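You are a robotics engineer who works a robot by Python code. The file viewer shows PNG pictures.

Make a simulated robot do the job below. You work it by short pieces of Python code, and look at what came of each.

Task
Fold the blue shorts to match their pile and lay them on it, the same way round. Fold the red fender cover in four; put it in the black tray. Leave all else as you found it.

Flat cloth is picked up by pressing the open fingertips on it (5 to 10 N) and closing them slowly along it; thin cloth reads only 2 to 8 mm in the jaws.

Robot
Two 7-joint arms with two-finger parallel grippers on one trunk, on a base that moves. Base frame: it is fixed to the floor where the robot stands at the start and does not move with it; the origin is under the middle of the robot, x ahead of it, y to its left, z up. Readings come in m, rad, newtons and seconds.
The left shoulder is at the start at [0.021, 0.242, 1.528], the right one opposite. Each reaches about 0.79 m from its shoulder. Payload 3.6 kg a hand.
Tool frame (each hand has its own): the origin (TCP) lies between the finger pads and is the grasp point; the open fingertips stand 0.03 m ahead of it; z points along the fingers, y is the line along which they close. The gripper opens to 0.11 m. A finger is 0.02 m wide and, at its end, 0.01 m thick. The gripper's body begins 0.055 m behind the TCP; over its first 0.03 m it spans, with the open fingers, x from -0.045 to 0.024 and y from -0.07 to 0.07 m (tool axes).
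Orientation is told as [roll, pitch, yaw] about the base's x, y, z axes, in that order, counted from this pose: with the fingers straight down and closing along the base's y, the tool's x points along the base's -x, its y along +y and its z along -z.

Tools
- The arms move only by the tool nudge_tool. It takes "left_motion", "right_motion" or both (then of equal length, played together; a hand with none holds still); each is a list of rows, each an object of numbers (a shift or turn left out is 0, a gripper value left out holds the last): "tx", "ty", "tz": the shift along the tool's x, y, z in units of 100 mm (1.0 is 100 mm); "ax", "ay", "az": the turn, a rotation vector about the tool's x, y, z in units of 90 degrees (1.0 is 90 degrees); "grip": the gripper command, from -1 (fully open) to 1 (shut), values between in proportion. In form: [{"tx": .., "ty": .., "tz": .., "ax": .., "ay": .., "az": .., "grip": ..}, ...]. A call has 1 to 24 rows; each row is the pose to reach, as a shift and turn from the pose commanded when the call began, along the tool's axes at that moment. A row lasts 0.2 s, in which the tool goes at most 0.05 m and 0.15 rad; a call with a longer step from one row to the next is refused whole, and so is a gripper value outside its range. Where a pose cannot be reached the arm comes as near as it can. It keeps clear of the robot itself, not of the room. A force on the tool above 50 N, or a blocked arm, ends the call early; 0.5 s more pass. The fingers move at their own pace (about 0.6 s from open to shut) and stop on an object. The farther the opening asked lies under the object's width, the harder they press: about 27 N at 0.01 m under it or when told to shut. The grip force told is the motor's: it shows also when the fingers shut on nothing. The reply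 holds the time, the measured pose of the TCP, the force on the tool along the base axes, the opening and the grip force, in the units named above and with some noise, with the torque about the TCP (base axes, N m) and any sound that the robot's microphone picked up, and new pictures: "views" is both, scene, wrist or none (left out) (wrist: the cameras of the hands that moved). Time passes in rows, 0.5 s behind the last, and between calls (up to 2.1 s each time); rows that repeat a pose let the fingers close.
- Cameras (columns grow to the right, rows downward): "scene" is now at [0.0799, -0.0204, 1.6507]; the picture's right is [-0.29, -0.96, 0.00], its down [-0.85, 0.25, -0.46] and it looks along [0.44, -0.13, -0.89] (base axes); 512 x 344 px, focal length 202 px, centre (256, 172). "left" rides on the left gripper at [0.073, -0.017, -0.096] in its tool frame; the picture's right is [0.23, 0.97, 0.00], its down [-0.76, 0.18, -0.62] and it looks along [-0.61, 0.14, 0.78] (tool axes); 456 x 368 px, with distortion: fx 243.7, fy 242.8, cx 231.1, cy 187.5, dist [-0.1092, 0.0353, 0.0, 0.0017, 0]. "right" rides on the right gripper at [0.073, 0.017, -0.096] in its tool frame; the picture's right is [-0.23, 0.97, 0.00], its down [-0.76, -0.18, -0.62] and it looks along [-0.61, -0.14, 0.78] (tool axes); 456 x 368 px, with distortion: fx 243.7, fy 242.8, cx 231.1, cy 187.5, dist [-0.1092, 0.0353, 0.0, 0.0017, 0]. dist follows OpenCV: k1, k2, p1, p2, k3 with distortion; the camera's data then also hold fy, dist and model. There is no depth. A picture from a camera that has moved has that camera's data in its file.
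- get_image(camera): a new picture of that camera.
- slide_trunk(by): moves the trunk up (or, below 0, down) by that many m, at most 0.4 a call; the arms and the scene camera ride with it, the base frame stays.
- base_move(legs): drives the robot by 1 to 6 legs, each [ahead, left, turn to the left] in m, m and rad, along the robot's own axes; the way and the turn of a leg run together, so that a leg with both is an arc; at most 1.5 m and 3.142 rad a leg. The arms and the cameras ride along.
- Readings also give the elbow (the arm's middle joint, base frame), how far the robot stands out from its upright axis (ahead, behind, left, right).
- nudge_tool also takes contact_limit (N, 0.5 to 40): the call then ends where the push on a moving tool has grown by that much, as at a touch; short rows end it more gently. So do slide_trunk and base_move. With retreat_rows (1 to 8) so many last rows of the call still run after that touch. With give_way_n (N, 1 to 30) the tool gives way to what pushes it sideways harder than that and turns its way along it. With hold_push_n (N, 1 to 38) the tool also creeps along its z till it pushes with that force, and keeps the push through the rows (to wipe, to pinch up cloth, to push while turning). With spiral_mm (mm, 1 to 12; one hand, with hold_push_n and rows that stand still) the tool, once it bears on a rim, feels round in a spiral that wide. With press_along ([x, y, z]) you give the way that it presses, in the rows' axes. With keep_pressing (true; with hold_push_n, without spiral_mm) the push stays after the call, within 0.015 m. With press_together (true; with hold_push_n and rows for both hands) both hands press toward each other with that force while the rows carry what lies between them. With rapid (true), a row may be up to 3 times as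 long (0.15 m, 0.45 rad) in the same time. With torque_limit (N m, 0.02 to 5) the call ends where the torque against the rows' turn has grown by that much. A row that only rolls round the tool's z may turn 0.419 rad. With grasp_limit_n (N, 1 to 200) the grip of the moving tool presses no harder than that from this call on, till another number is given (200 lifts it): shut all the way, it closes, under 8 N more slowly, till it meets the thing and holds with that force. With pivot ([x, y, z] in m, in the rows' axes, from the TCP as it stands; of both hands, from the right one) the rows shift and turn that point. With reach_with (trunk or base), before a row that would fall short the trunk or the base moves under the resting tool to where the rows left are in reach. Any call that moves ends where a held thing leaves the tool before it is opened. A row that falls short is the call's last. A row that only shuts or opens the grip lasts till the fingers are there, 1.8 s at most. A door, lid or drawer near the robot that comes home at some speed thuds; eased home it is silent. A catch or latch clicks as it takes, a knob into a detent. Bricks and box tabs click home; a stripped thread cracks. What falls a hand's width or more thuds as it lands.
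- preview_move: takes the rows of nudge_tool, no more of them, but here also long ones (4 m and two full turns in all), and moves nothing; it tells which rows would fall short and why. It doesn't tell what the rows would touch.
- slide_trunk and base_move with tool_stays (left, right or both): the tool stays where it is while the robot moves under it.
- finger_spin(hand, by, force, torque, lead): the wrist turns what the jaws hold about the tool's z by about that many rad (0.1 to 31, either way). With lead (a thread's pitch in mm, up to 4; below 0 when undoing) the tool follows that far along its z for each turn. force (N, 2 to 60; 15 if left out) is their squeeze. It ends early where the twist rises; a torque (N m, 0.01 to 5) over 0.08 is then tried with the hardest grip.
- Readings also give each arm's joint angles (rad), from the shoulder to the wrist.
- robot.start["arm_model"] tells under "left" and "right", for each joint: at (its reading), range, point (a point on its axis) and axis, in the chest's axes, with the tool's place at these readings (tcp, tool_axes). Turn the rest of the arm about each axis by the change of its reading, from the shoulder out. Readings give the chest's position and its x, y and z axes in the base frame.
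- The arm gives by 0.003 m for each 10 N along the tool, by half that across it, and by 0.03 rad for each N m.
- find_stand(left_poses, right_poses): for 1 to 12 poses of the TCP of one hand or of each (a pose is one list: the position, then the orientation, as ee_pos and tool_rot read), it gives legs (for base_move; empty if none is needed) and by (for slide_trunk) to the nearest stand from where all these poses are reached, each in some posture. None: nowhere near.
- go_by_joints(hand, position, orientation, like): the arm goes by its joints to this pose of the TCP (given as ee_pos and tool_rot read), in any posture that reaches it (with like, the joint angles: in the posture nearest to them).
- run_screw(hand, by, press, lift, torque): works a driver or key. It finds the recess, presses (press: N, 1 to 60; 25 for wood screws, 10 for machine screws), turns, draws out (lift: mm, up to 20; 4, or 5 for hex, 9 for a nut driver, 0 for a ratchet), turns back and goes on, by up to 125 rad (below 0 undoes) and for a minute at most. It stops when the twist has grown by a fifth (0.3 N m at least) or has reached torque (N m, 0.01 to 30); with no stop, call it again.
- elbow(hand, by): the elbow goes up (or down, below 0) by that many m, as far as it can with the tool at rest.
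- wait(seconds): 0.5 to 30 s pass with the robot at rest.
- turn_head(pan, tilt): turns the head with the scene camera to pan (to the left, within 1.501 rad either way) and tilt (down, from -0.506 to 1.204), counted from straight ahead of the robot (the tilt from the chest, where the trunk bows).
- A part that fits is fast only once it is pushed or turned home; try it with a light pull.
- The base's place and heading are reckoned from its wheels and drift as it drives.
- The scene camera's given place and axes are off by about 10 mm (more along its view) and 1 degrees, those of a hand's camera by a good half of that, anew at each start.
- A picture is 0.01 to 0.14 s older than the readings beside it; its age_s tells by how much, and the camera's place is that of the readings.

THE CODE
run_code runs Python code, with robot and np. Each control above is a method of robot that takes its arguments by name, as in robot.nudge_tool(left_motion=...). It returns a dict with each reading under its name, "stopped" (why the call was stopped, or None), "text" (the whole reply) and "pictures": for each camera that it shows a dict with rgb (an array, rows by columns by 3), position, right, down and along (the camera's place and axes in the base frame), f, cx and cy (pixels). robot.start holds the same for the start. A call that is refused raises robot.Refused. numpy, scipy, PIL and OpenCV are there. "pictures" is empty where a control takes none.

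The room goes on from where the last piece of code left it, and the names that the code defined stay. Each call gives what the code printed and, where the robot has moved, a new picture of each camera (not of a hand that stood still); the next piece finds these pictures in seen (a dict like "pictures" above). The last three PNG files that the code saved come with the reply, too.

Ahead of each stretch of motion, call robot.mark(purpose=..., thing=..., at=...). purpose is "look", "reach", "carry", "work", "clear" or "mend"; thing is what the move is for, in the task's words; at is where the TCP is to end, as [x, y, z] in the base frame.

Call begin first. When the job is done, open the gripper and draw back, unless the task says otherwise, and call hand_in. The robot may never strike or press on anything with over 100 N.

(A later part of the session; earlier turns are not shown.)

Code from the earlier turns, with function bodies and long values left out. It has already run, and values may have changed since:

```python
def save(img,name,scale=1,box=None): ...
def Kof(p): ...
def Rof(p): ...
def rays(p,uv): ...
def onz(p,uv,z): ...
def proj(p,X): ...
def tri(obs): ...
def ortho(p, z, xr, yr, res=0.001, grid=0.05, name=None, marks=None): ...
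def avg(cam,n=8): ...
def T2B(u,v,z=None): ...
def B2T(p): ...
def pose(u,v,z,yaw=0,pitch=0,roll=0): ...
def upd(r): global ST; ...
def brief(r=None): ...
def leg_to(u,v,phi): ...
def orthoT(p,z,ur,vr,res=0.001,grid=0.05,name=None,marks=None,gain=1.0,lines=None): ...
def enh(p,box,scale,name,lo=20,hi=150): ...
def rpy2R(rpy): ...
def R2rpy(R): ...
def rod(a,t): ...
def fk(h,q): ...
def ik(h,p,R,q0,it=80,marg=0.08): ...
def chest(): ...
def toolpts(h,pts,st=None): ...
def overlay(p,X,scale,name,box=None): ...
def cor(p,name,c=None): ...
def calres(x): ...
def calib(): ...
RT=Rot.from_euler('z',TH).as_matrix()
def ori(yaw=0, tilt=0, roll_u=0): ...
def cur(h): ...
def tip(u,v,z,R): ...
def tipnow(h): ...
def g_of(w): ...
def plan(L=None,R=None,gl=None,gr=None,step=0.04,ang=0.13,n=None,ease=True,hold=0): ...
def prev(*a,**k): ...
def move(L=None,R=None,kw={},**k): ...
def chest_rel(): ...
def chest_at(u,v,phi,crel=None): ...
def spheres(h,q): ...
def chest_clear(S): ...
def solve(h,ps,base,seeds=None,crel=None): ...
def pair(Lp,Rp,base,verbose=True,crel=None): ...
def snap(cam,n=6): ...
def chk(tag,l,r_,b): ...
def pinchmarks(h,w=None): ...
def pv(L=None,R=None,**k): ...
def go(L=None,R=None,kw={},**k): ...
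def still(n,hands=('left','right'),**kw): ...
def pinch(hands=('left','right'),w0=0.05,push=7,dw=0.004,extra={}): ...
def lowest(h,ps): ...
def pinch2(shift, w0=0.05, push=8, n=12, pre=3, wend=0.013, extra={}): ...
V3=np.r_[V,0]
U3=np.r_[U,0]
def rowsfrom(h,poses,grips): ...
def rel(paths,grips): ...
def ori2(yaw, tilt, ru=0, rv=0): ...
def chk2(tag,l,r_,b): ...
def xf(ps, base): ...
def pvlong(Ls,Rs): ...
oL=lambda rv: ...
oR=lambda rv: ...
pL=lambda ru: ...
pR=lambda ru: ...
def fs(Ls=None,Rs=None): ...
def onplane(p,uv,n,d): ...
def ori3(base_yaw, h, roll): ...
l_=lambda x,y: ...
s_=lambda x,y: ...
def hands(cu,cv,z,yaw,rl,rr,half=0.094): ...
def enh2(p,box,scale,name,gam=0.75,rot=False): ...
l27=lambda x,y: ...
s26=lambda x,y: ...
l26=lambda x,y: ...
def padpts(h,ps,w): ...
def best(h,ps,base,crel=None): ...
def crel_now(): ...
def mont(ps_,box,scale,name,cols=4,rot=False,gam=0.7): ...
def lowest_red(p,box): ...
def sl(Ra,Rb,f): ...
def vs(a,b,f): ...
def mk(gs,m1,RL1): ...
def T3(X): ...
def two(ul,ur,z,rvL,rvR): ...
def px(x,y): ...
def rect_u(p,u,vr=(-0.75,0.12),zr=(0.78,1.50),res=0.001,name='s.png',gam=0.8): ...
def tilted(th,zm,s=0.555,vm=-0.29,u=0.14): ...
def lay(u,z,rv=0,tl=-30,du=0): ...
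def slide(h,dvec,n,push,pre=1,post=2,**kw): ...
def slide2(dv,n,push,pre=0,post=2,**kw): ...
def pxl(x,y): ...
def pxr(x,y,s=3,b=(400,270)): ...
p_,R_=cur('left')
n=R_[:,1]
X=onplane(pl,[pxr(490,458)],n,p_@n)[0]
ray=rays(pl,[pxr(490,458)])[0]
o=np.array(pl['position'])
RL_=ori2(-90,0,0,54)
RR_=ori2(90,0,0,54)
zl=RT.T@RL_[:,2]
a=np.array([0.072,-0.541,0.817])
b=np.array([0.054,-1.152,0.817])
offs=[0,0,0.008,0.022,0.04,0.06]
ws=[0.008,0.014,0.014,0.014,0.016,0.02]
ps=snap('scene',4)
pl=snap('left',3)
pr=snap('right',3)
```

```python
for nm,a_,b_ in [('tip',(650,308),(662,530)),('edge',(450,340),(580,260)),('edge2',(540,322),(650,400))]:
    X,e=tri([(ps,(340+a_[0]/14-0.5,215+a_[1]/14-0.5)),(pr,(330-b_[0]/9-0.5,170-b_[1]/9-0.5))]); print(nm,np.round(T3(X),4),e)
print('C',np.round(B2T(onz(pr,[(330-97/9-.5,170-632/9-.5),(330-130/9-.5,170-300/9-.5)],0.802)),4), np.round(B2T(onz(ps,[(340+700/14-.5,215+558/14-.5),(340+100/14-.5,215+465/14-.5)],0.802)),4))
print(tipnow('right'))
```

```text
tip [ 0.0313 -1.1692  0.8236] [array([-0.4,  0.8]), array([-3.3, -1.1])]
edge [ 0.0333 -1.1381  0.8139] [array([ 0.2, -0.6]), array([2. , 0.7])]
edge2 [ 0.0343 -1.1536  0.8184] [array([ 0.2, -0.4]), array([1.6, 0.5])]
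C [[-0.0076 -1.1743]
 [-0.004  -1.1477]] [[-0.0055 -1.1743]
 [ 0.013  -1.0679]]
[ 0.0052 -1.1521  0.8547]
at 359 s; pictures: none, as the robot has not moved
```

```python
robot.mark(purpose='mend',thing='red fender cover',at=[float(x) for x in T2B(0.03,-1.156,0.835)])
RR_=ori2(90,0,0,62)
Rr=[tip(0.012,-1.155,0.83,ori2(90,0,0,60)),tip(0.024,-1.156,0.8215,RR_),tip(0.054,-1.156,0.821,RR_)]
print(lowest('right',Rr[-1]))
r=go(None,Rr,gr=0.018,step=0.014)
pr=snap('right',3); enh2(pr,(160,50,360,240),5,'r.png',rot=True); print(tipnow('right'))
```

```text
(np.float64(0.799), np.float64(0.84))
stopped: None | t 361.2 base [0.2549, -0.7906, 0.224] T [-0.3391 -0.8278]
left T [-0.001 -0.541] z 0.8722 rot [0.944, 0.005, -1.351] F [0.1, 1.5, 2.1] w 0.0204 gf 0.0 elb [-0.2049 -0.2886] 1.117
right T [ 0.0279 -1.1569] z 0.8343 rot [-1.086, 0.006, 1.796] F [1.4, 0.1, -1.4] w 0.0171 gf 0.1 elb [-0.2445 -1.3634] 1.0959
["right joints allow a turn about the tool's z of: [4.887, -3.84]"]
[ 0.0545 -1.1571  0.8203]
at 361 s; pictures: scene, right, r.png
```

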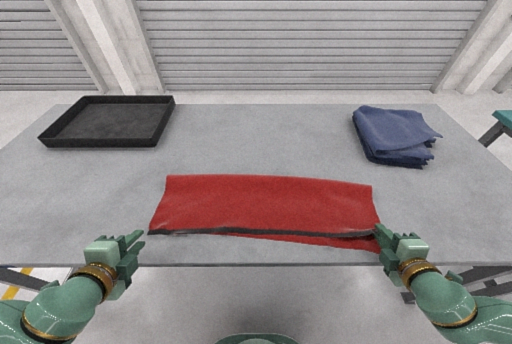

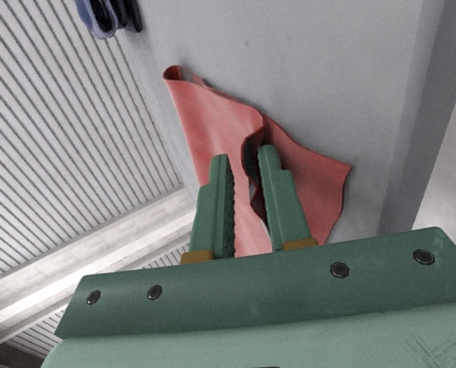

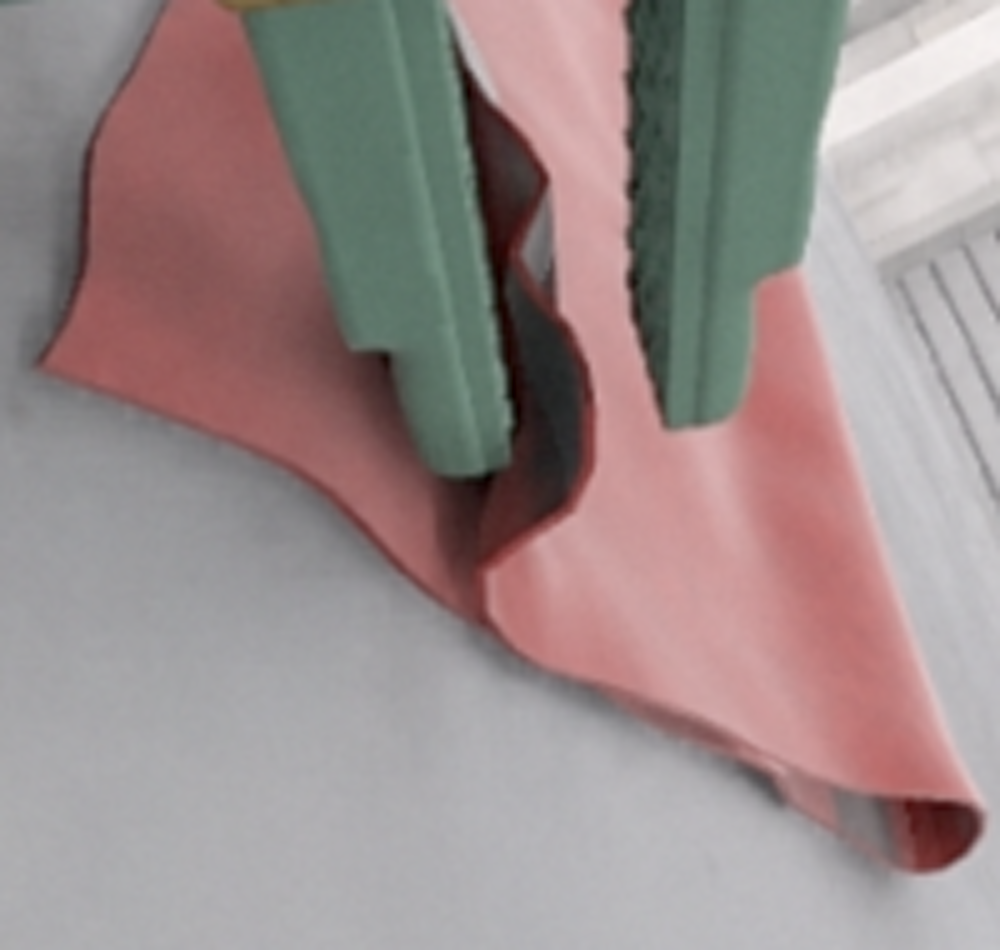

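```python
r=rel({'right':[tip(0.058,-1.157,0.820,ori2(90,0,0,60)),tip(0.059,-1.157,0.8195,ori2(90,0,0,59))]+[tip(0.059,-1.157,0.819,ori2(90,0,0,59))]*2},[0.017,0.012,0.0,0.0])
pr=snap('right',3); enh2(pr,(160,50,360,240),5,'r.png',rot=True); print(tipnow('right'))
```

```text
stopped: None | t 362.7 base [0.2549, -0.7906, 0.224] T [-0.3391 -0.8278]
left T [-0.001 -0.541] z 0.8722 rot [0.946, 0.005, -1.351] F [0.1, 1.5, 2.1] w 0.0204 gf 0.1 elb [-0.2049 -0.2886] 1.117
right T [ 0.0331 -1.1569] z 0.8354 rot [-1.031, -0.002, 1.796] F [1.3, 0.0, -1.3] w 0.0027 gf 26.5 elb [-0.242  -1.3652] 1.1011
[ 0.0588 -1.1569  0.82  ]
at 363 s; pictures: scene, right, r.png
```

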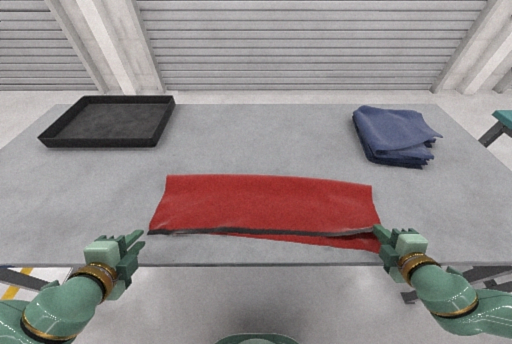

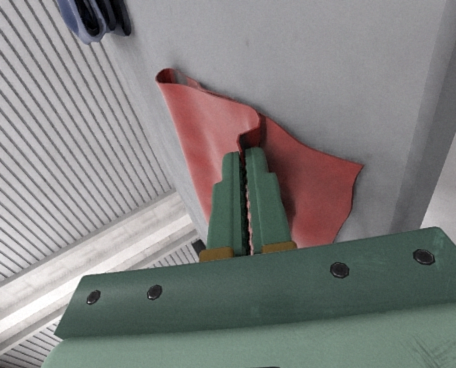

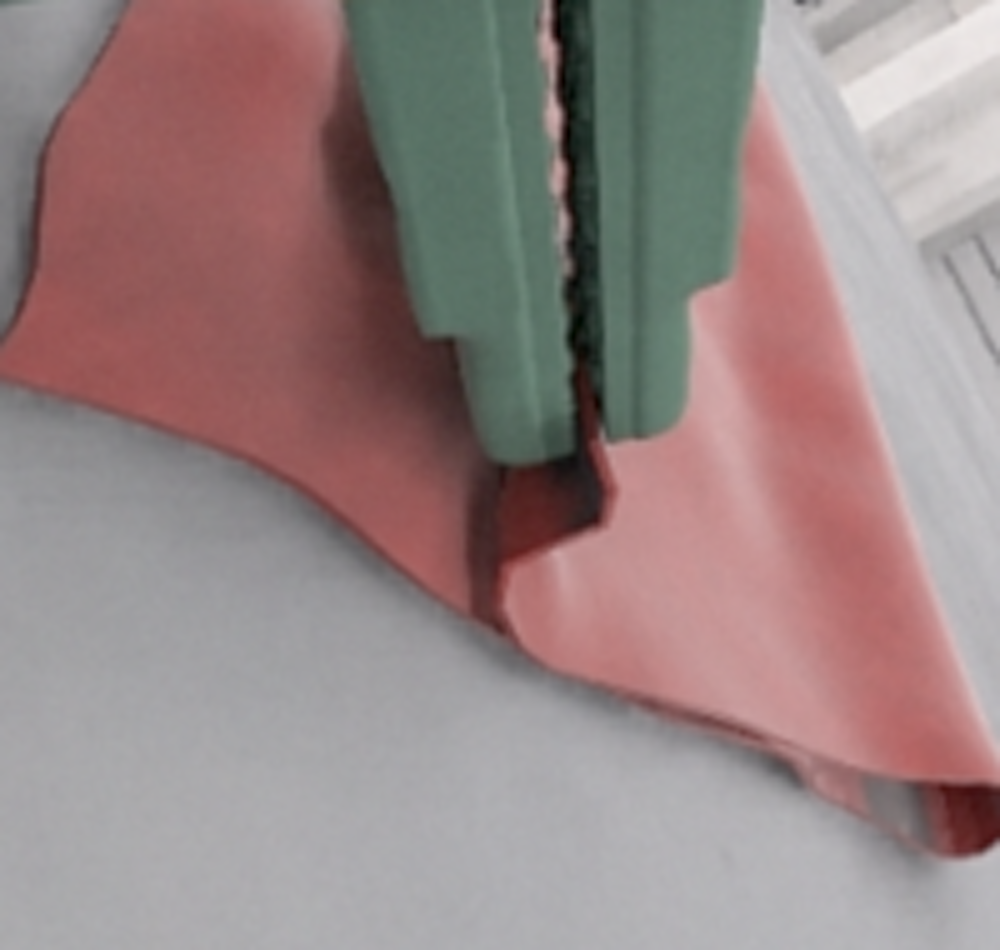

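```python
Rr=[tip(0.075,-1.155,0.89,ori2(90,0,0,48)),tip(0.12,-1.151,0.955,ori2(90,0,0,32)),tip(0.178,-1.146,0.995,ori2(90,0,0,18))]
r=go(None,Rr,step=0.028)
pr=snap('right',3); ps=snap('scene',3); enh2(pr,(100,0,456,270),3,'r.png',rot=True); print(tipnow('right')); orthoT(ps,0.802,(-0.08,0.4),(-1.35,-0.35),res=0.001,name='s.png')
```

```text
stopped: None | t 365.1 base [0.2548, -0.7906, 0.222] T [-0.3392 -0.8277]
left T [-0.0008 -0.541 ] z 0.8721 rot [0.944, 0.005, -1.351] F [0.1, 1.5, 2.1] w 0.0204 gf 0.2 elb [-0.2046 -0.2885] 1.1159
right T [ 0.1686 -1.146 ] z 1.0232 rot [-0.317, -0.002, 1.803] F [0.6, 0.2, -0.8] w 0.0018 gf 26.6 elb [-0.1063 -1.3288] 1.1381
["right joints allow a turn about the tool's z of: [3.142, -2.967]"]
[ 0.178  -1.1459  0.9947]
at 365 s; pictures: scene, right, r.png, s.png
```

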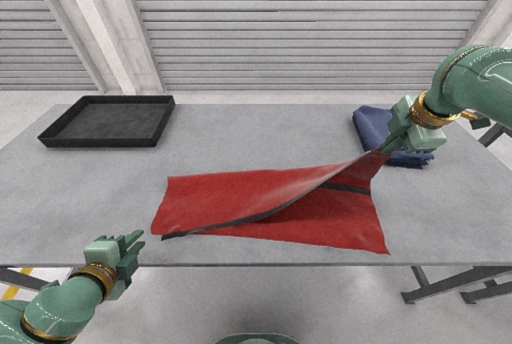

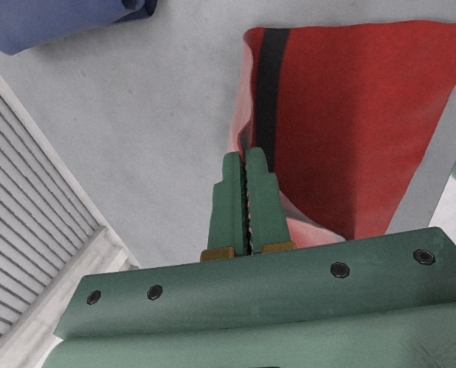

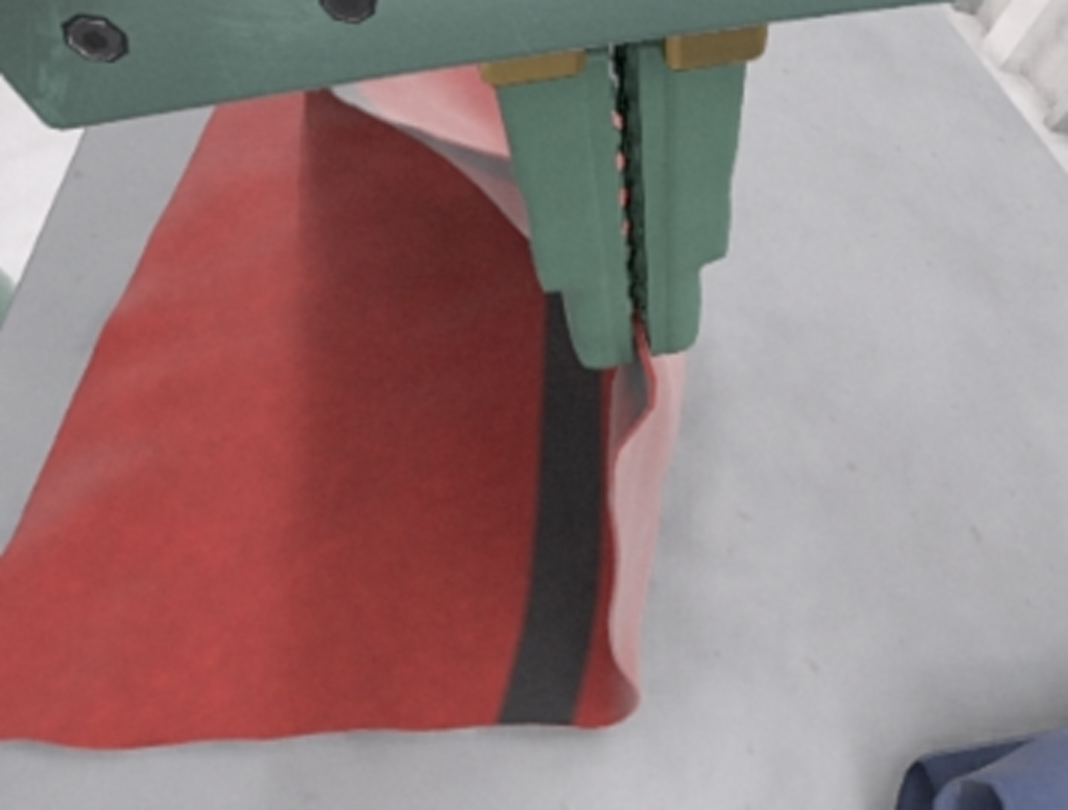

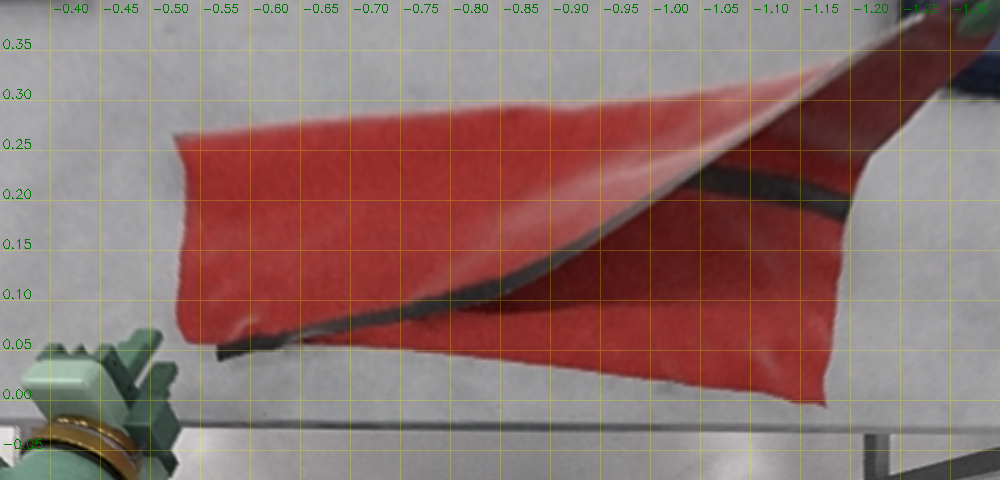

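```python
pl=snap('left',4); enh2(pl,(130,50,330,230),5,'l.png',rot=True); enh2(ps,(140,215,210,255),14,'s.png'); print(tipnow('left'),T3(np.array(pl['position'])))
```

```text
[ 0.0235 -0.5411  0.8545] [-0.0827 -0.4726  0.9138]
at 365 s; pictures: l.png, s.png
```

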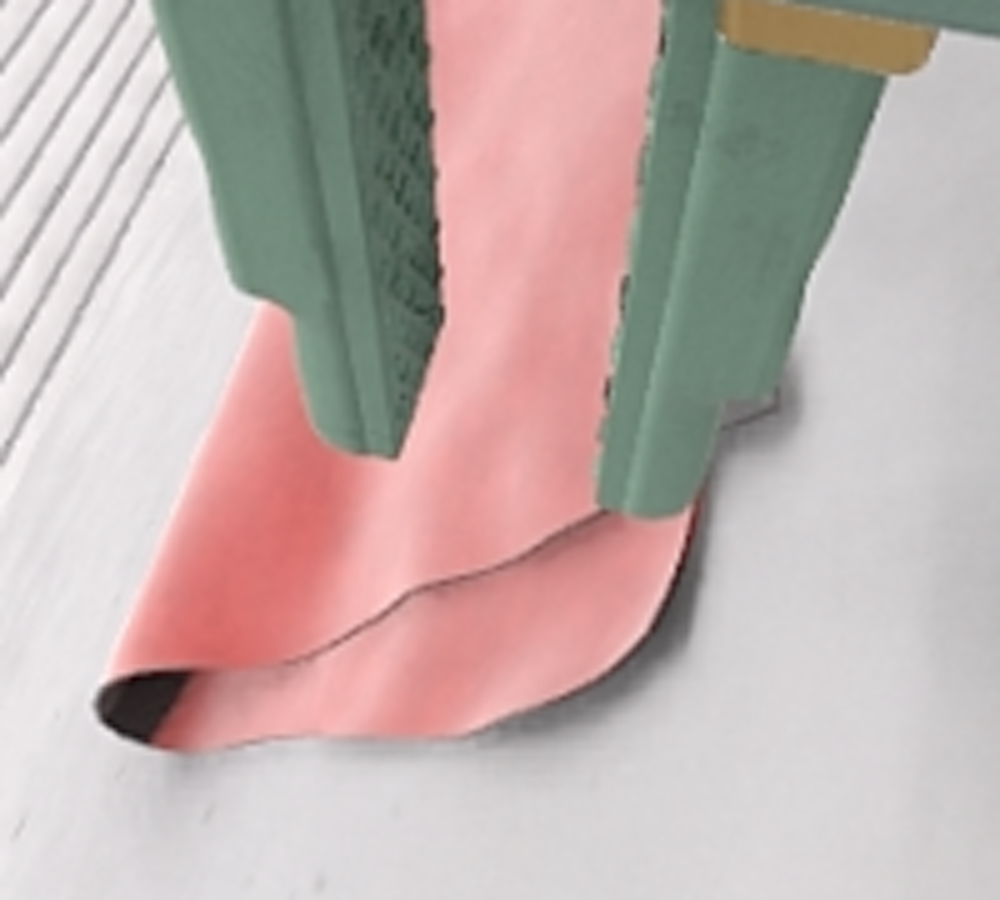

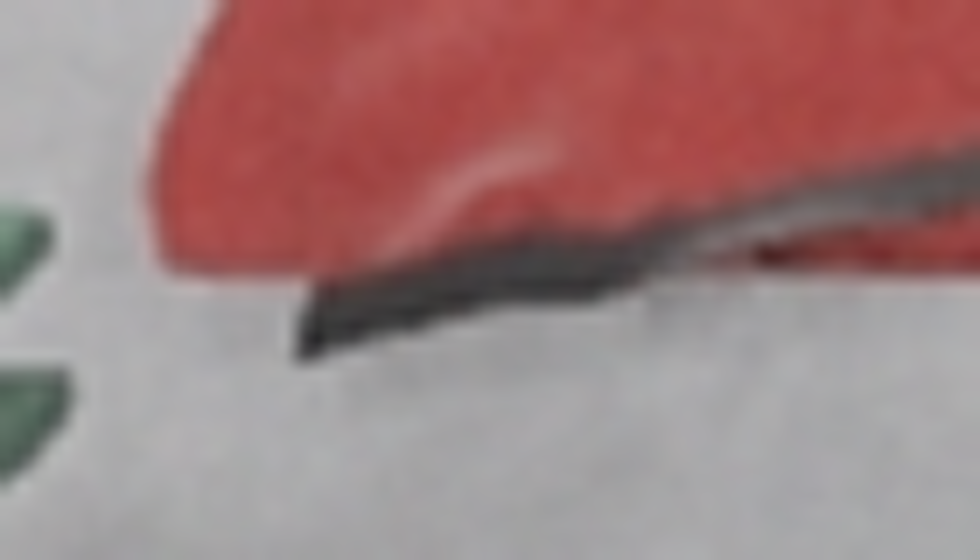

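```python
X,e=tri([(pl,(173.9,147.9)),(ps,(160.9,240.2))]); print(T3(X),e)
Rr=[tip(0.172,-1.137,1.025,ori2(90,0,0,18)),tip(0.125,-1.14,1.005,ori2(90,0,0,26)),tip(0.075,-1.148,0.955,ori2(90,0,0,38))]
r=go(None,Rr,step=0.022)
pr=snap('right',3); ps=snap('scene',3); enh2(pr,(100,0,456,270),3,'r.png',rot=True); print(tipnow('right')); orthoT(ps,0.802,(-0.08,0.4),(-1.35,-0.35),res=0.001,name='s.png')
```

```text
[ 0.0359 -0.571   0.8035] [array([ 3.7, -1.2]), array([0.4, 1. ])]
NOT MOVED: right hand would fall short: row 8, 9 (row 8: joint 4 at its end (1 is at the shoulder); short by 0.005 m and 0.017 rad; the last pose is in reach with the trunk moved by 0.05 m; with reach_with the robot looks for a place from which the rows are in reach)
[ 0.178  -1.1459  0.9947]
at 365 s; pictures: scene, r.png, s.png
```

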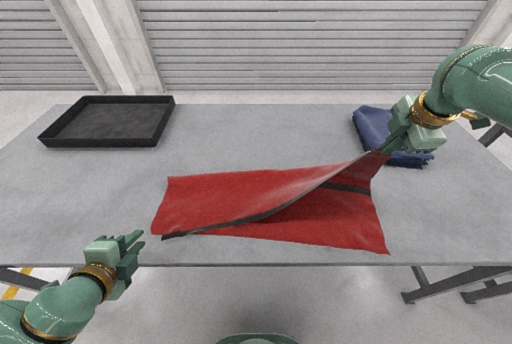

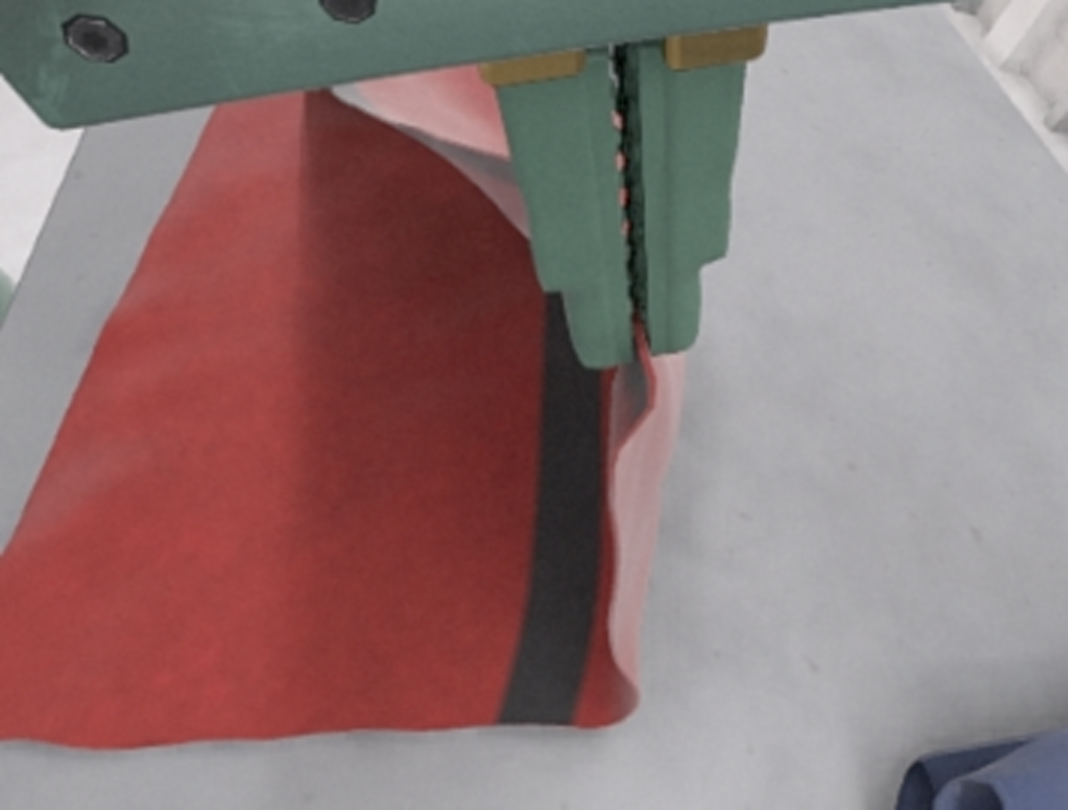

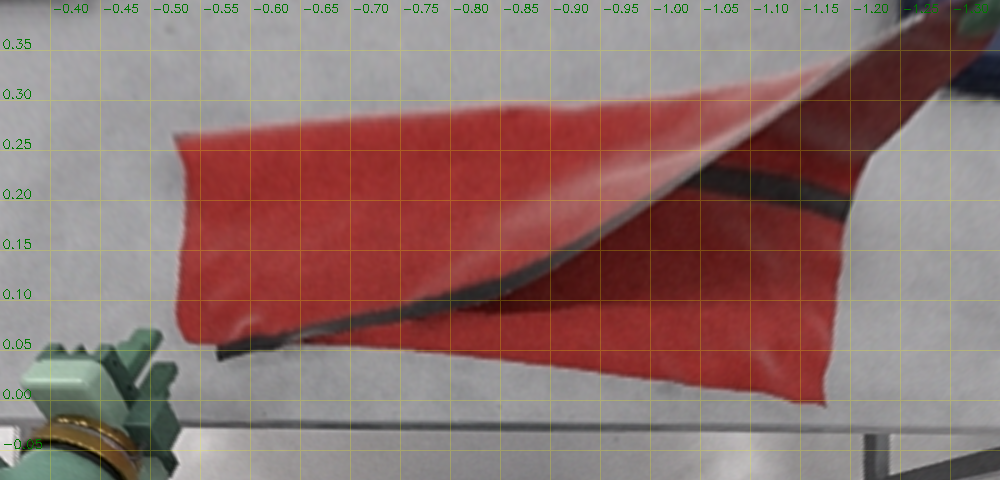

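```python
r=upd(robot.slide_trunk(by=0.035)); brief(r); t=tipnow('right'); print(t)
Rr=[tip(0.125,-1.14,1.007,ori2(90,0,0,20)),tip(0.075,-1.148,0.957,ori2(90,0,0,26))]
print(pv(None,Rr+[tip(0.03,-1.155,0.885,ori2(90,0,0,36)),tip(0.003,-1.157,0.82,ori2(90,0,0,54))]))
pr=snap('right',2); enh2(pr,(100,0,456,270),3,'r0.png',rot=True)
r=go(None,Rr,step=0.022)
pr=snap('right',3); ps=snap('scene',3); enh2(pr,(100,0,456,270),3,'r.png',rot=True); print(tipnow('right')); orthoT(ps,0.802,(-0.08,0.4),(-1.35,-0.35),res=0.001,name='s.png')
```

```text
stopped: None | t 366.5 base [0.2549, -0.7906, 0.224] T [-0.3391 -0.8278]
left T [-0.0005 -0.5413] z 0.9065 rot [0.944, 0.009, -1.353] F [0.3, 1.3, 2.4] w 0.0204 gf 0.1 elb [-0.2523 -0.291 ] 1.1269
right T [ 0.1691 -1.1464] z 1.0574 rot [-0.319, -0.004, 1.801] F [0.5, 0.7, -1.2] w 0.0018 gf 27.0 elb [-0.1108 -1.3267] 1.1801
[ 0.1785 -1.1462  1.0289]
every row is in reach
stopped: None | t 369.0 base [0.2549, -0.7906, 0.224] T [-0.3391 -0.8278]
left T [-0.0008 -0.5412] z 0.9068 rot [0.944, 0.007, -1.353] F [0.3, 1.5, 2.5] w 0.0204 gf 0.1 elb [-0.252  -0.2898] 1.1269
right T [ 0.0612 -1.1475] z 0.9847 rot [-0.448, 0.007, 1.799] F [0.8, 0.6, -1.0] w 0.0018 gf 26.2 elb [-0.2058 -1.3683] 1.185
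["right joints allow a turn about the tool's z of: [2.967, -2.793]"]
[ 0.0742 -1.1477  0.9577]
at 369 s; pictures: scene, right, left, r0.png, r.png, s.png
```

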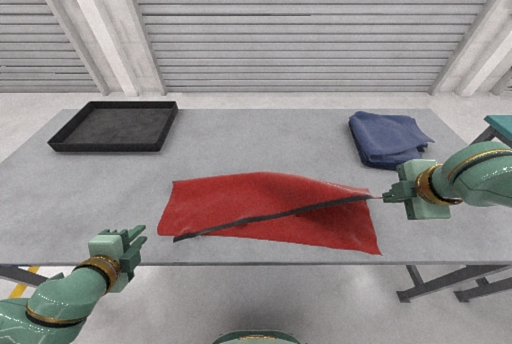

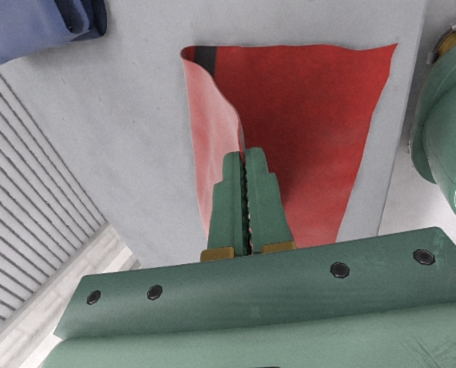

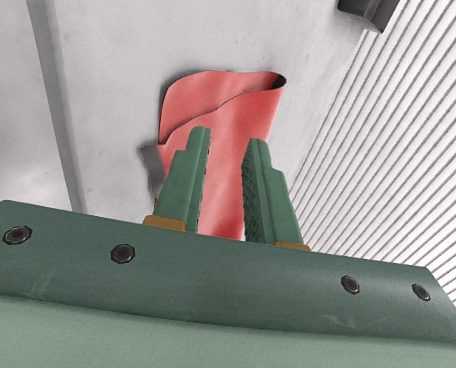

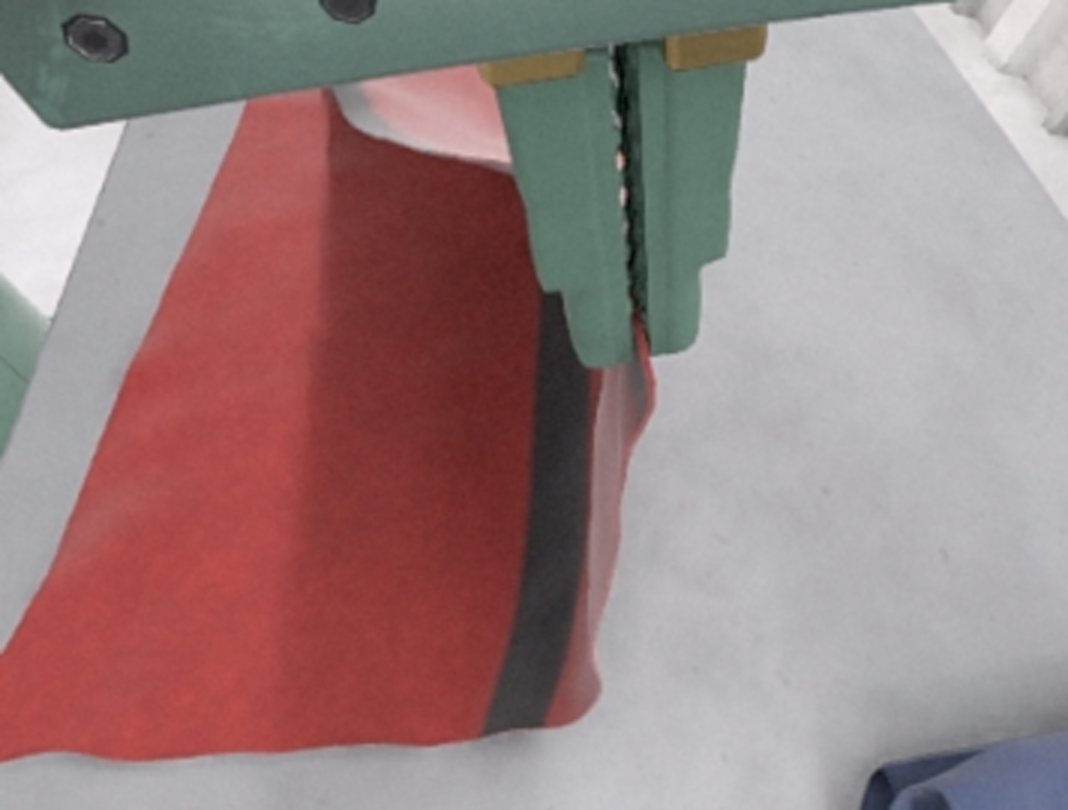

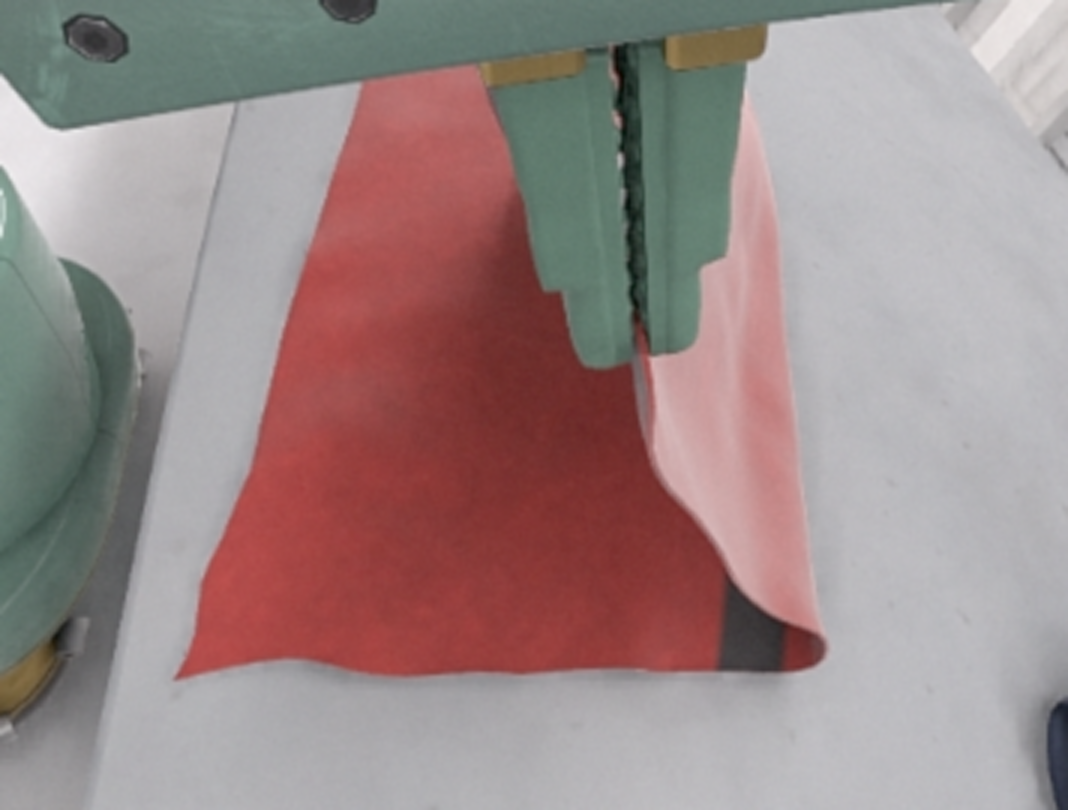

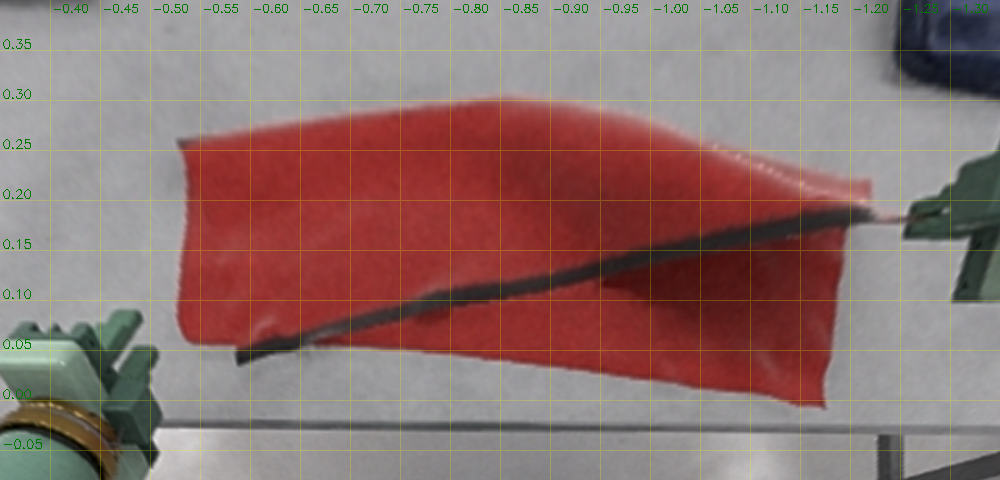

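```python
RL_=ori2(-90,0,0,54); RR_=ori2(90,0,0,54)
Rr=[tip(0.035,-1.153,0.90,ori2(90,0,0,36)),tip(0.012,-1.156,0.85,ori2(90,0,0,47)),tip(0.003,-1.156,0.817,RR_)]
L=[tip(0.035,-0.565,0.865,RL_),tip(0.046,-0.592,0.84,RL_),tip(0.05,-0.603,0.822,RL_)]
r=go(L,Rr,gl=0.006,step=0.022)
pr=snap('right',3); pl=snap('left',4); ps=snap('scene',3); enh2(pr,(100,0,456,270),3,'r.png',rot=True); enh2(pl,(130,30,330,230),5,'l.png',rot=True); print(tipnow('left'),tipnow('right')); orthoT(ps,0.802,(-0.08,0.4),(-1.35,-0.35),res=0.001,name='s.png')
```

```text
stopped: None | t 371.2 base [0.2549, -0.7906, 0.224] T [-0.3391 -0.8278]
left T [ 0.0264 -0.6026] z 0.8398 rot [0.944, -0.002, -1.342] F [0.1, 1.6, 2.4] w 0.0069 gf 0.2 elb [-0.2355 -0.346 ] 1.0329
right T [-0.022  -1.1556] z 0.8342 rot [-0.941, -0.005, 1.801] F [1.4, 0.8, -1.3] w 0.0018 gf 27.0 elb [-0.2541 -1.3642] 1.1329
["left joints allow a turn about the tool's z of: [4.363, -4.189]", "right joints allow a turn about the tool's z of: [2.443, -4.014]"]
[ 0.0507 -0.6026  0.8222] [ 0.0023 -1.1555  0.8165]
at 372 s; pictures: scene, right, left, r.png, l.png, s.png
```

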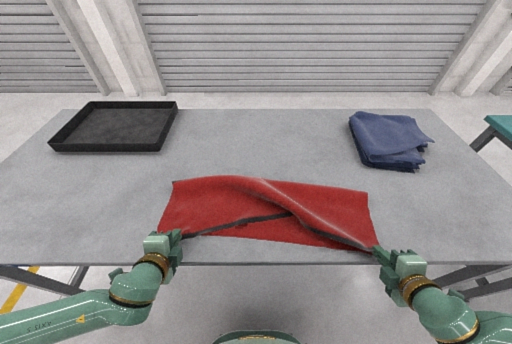

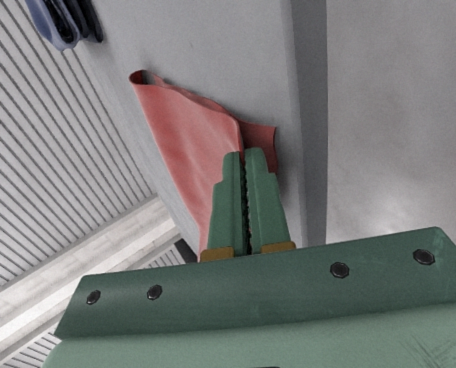

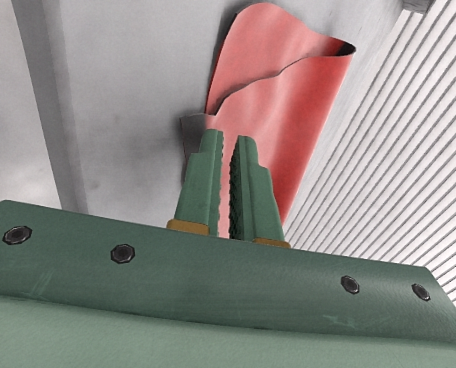

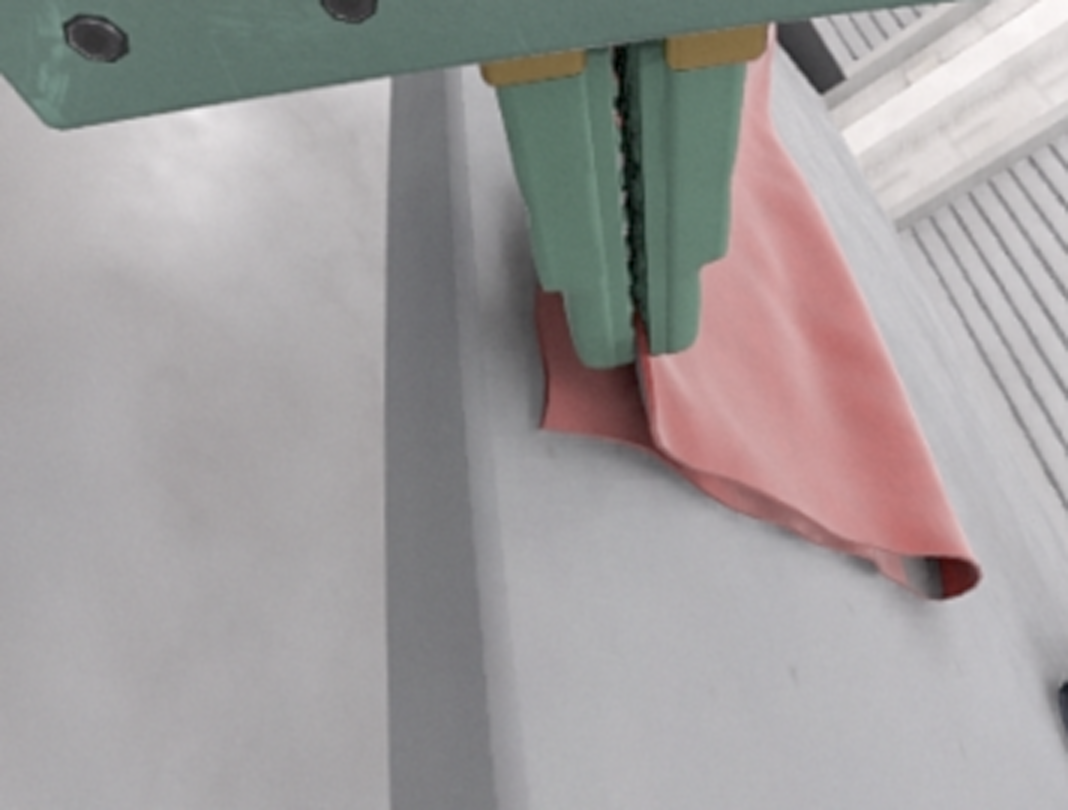

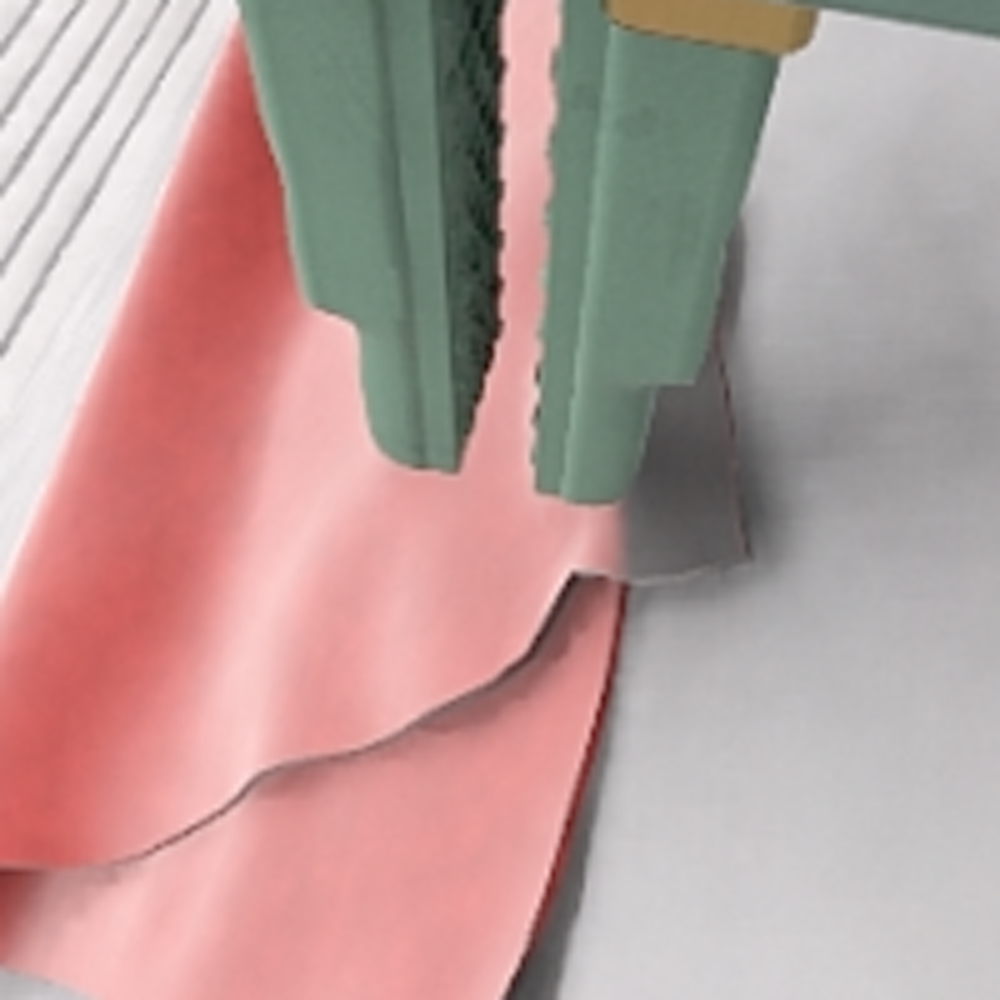

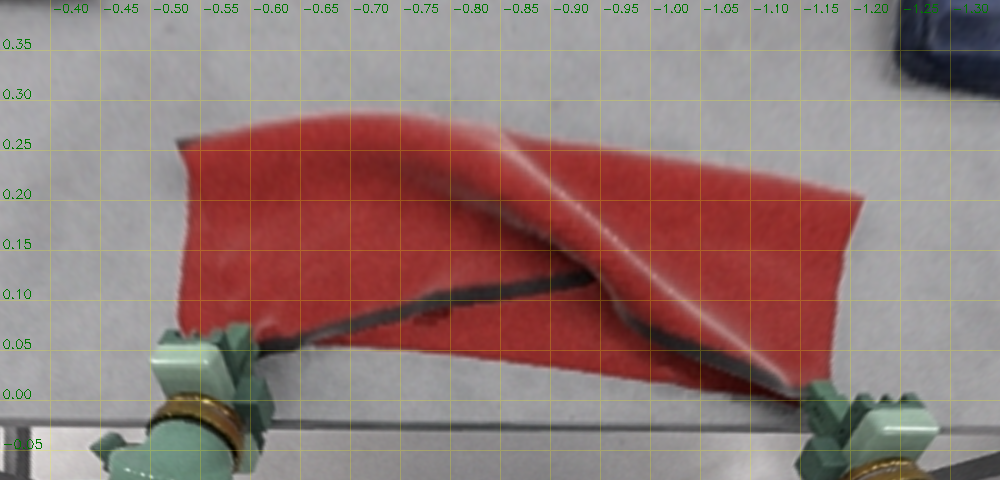

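```python
def pq(x,y): return (330-x/5-0.5,230-y/5-0.5)
print(np.round(B2T(onz(pl,[pq(752,558),pq(716,345),pq(622,580),pq(742,225)],0.803)),4).tolist())
print('bottom edge',np.round(B2T(onz(pl,[pq(628,590),pq(580,800),pq(505,995)],0.803)),4).tolist())
print('C',np.round(B2T(onz(pr,[(456-540/3-.5,270-430/3-.5)],0.803)),4))
```

```text
[[0.0273, -0.5876], [0.0378, -0.6176], [0.0476, -0.5893], [0.0362, -0.6357]]
bottom edge [[0.0462, -0.5878], [0.0475, -0.5652], [0.0531, -0.5467]]
C [-0.0121 -1.1769]
at 372 s; pictures: none, as the robot has not moved
```

```python
r=move([tip(0.047,-0.599,0.816,RL_),tip(0.047,-0.599,0.803,RL_)],None,n=5,ease=False,kw=dict(contact_limit=2.5))
print(tipnow('left'))
dn=[float(x) for x in cur('left')[1].T@np.array([0,0,-1.])]
r=slide('left',0.062*V3+0.004*U3,10,7,pre=2,post=1,press_along=dn)
pl=snap('left',4); ps=snap('scene',3); enh2(pl,(130,30,370,230),4,'l.png',rot=True); print(tipnow('left'),tipnow('right')); orthoT(ps,0.802,(-0.08,0.4),(-1.35,-0.35),res=0.001,name='s.png')
```

```text
stopped: stopped in row 5 (left hand): the force on the tool changed by as much as was asked; the commanded pose now lies on the row's line, as far along as the tool got | t 373.1 base [0.2549, -0.7906, 0.224] T [-0.3391 -0.8278]
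left T [ 0.022  -0.5994] z 0.8302 rot [0.944, -0.002, -1.344] F [0.4, 1.9, 3.5] w 0.0066 gf 0.1 elb [-0.2397 -0.3463] 1.032
right T [-0.0216 -1.1554] z 0.8354 rot [-0.941, -0.005, 1.801] F [1.5, 0.7, -1.3] w 0.0018 gf 26.9 elb [-0.2541 -1.3642] 1.1329
["left joints allow a turn about the tool's z of: [4.363, -4.189]", "stopped in row 5 (left hand): the force on the tool changed by as much as was asked; the commanded pose now lies on the row's line, as far along as the tool got"]
[ 0.0463 -0.5994  0.8126]
stopped: None | t 376.0 base [0.2549, -0.7906, 0.224] T [-0.3391 -0.8278]
left T [ 0.0264 -0.5382] z 0.8299 rot [0.95, -0.003, -1.346] F [0.4, 0.3, 7.8] w 0.006 gf 0.1 elb [-0.2482 -0.3124] 1.0788
right T [-0.0216 -1.1556] z 0.8354 rot [-0.941, -0.005, 1.801] F [1.3, 0.6, -1.1] w 0.0018 gf 27.3 elb [-0.2541 -1.3642] 1.1329
[]
[ 0.0508 -0.5383  0.8124] [ 0.0026 -1.1554  0.8177]
at 376 s; pictures: scene, left, l.png, s.png
```

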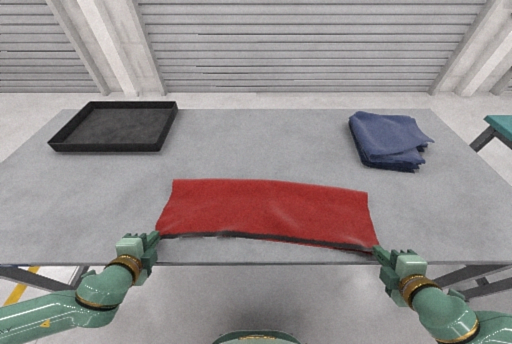

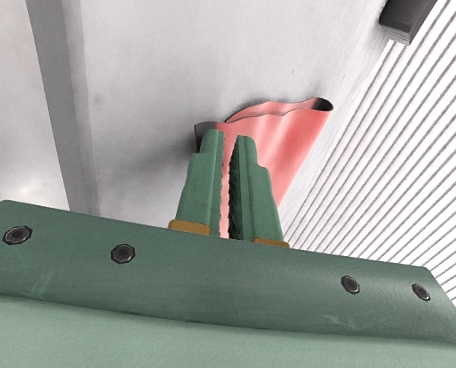

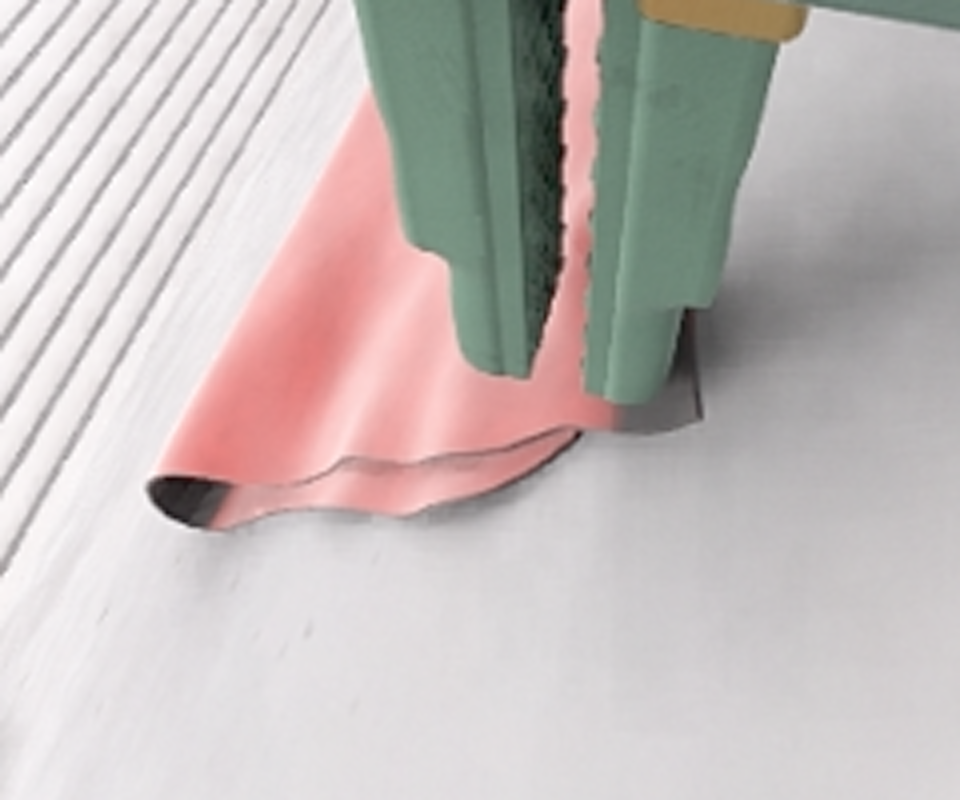

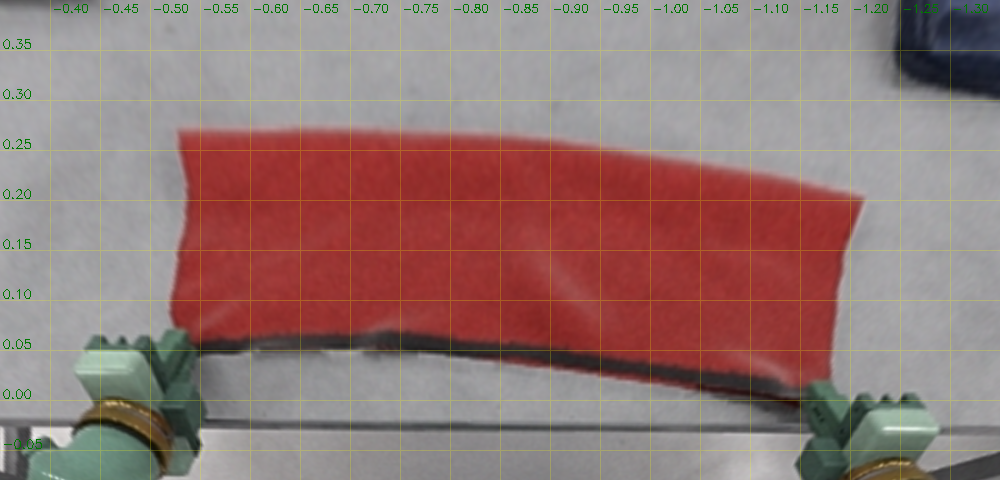

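```python
robot.mark(purpose='clear',thing='red fender cover',at=[float(x) for x in T2B(-0.03,-1.155,0.88)])
a=tipnow('left'); b=tipnow('right'); zl=RT.T@RL_[:,2]
offs=[0,0,0.008,0.022,0.035]; ws=[0.008,0.012,0.012,0.014,0.02]
r=rel({'left':[tip(*(a+[0,0,dz]),RL_) for dz in (0,0,0.004,0.02,0.04)],'right':[tip(*(b-zl*o_+[0,0,0.001 if i else 0]),RR_) for i,o_ in enumerate(offs)]},ws)
ps=snap('scene',5); pl=snap('left',3); pr=snap('right',4); orthoT(ps,0.803,(-0.08,0.4),(-1.35,-0.35),res=0.001,name='s.png')
enh2(pl,(130,30,370,230),4,'l.png',rot=True); enh2(pr,(100,30,340,230),4,'r.png',rot=True)
```

```text
stopped: None | t 377.7 base [0.2549, -0.7906, 0.224] T [-0.3391 -0.8278]
left T [ 0.0265 -0.5375] z 0.8688 rot [0.937, 0.005, -1.339] F [-0.1, 1.6, 2.5] w 0.0204 gf 0.1 elb [-0.2469 -0.3024] 1.0992
right T [-0.0497 -1.1552] z 0.8571 rot [-0.939, 0.003, 1.801] F [1.4, 0.6, -1.3] w 0.0198 gf 0.1 elb [-0.2636 -1.3702] 1.153
at 378 s; pictures: scene, right, left, s.png, l.png, r.png
```

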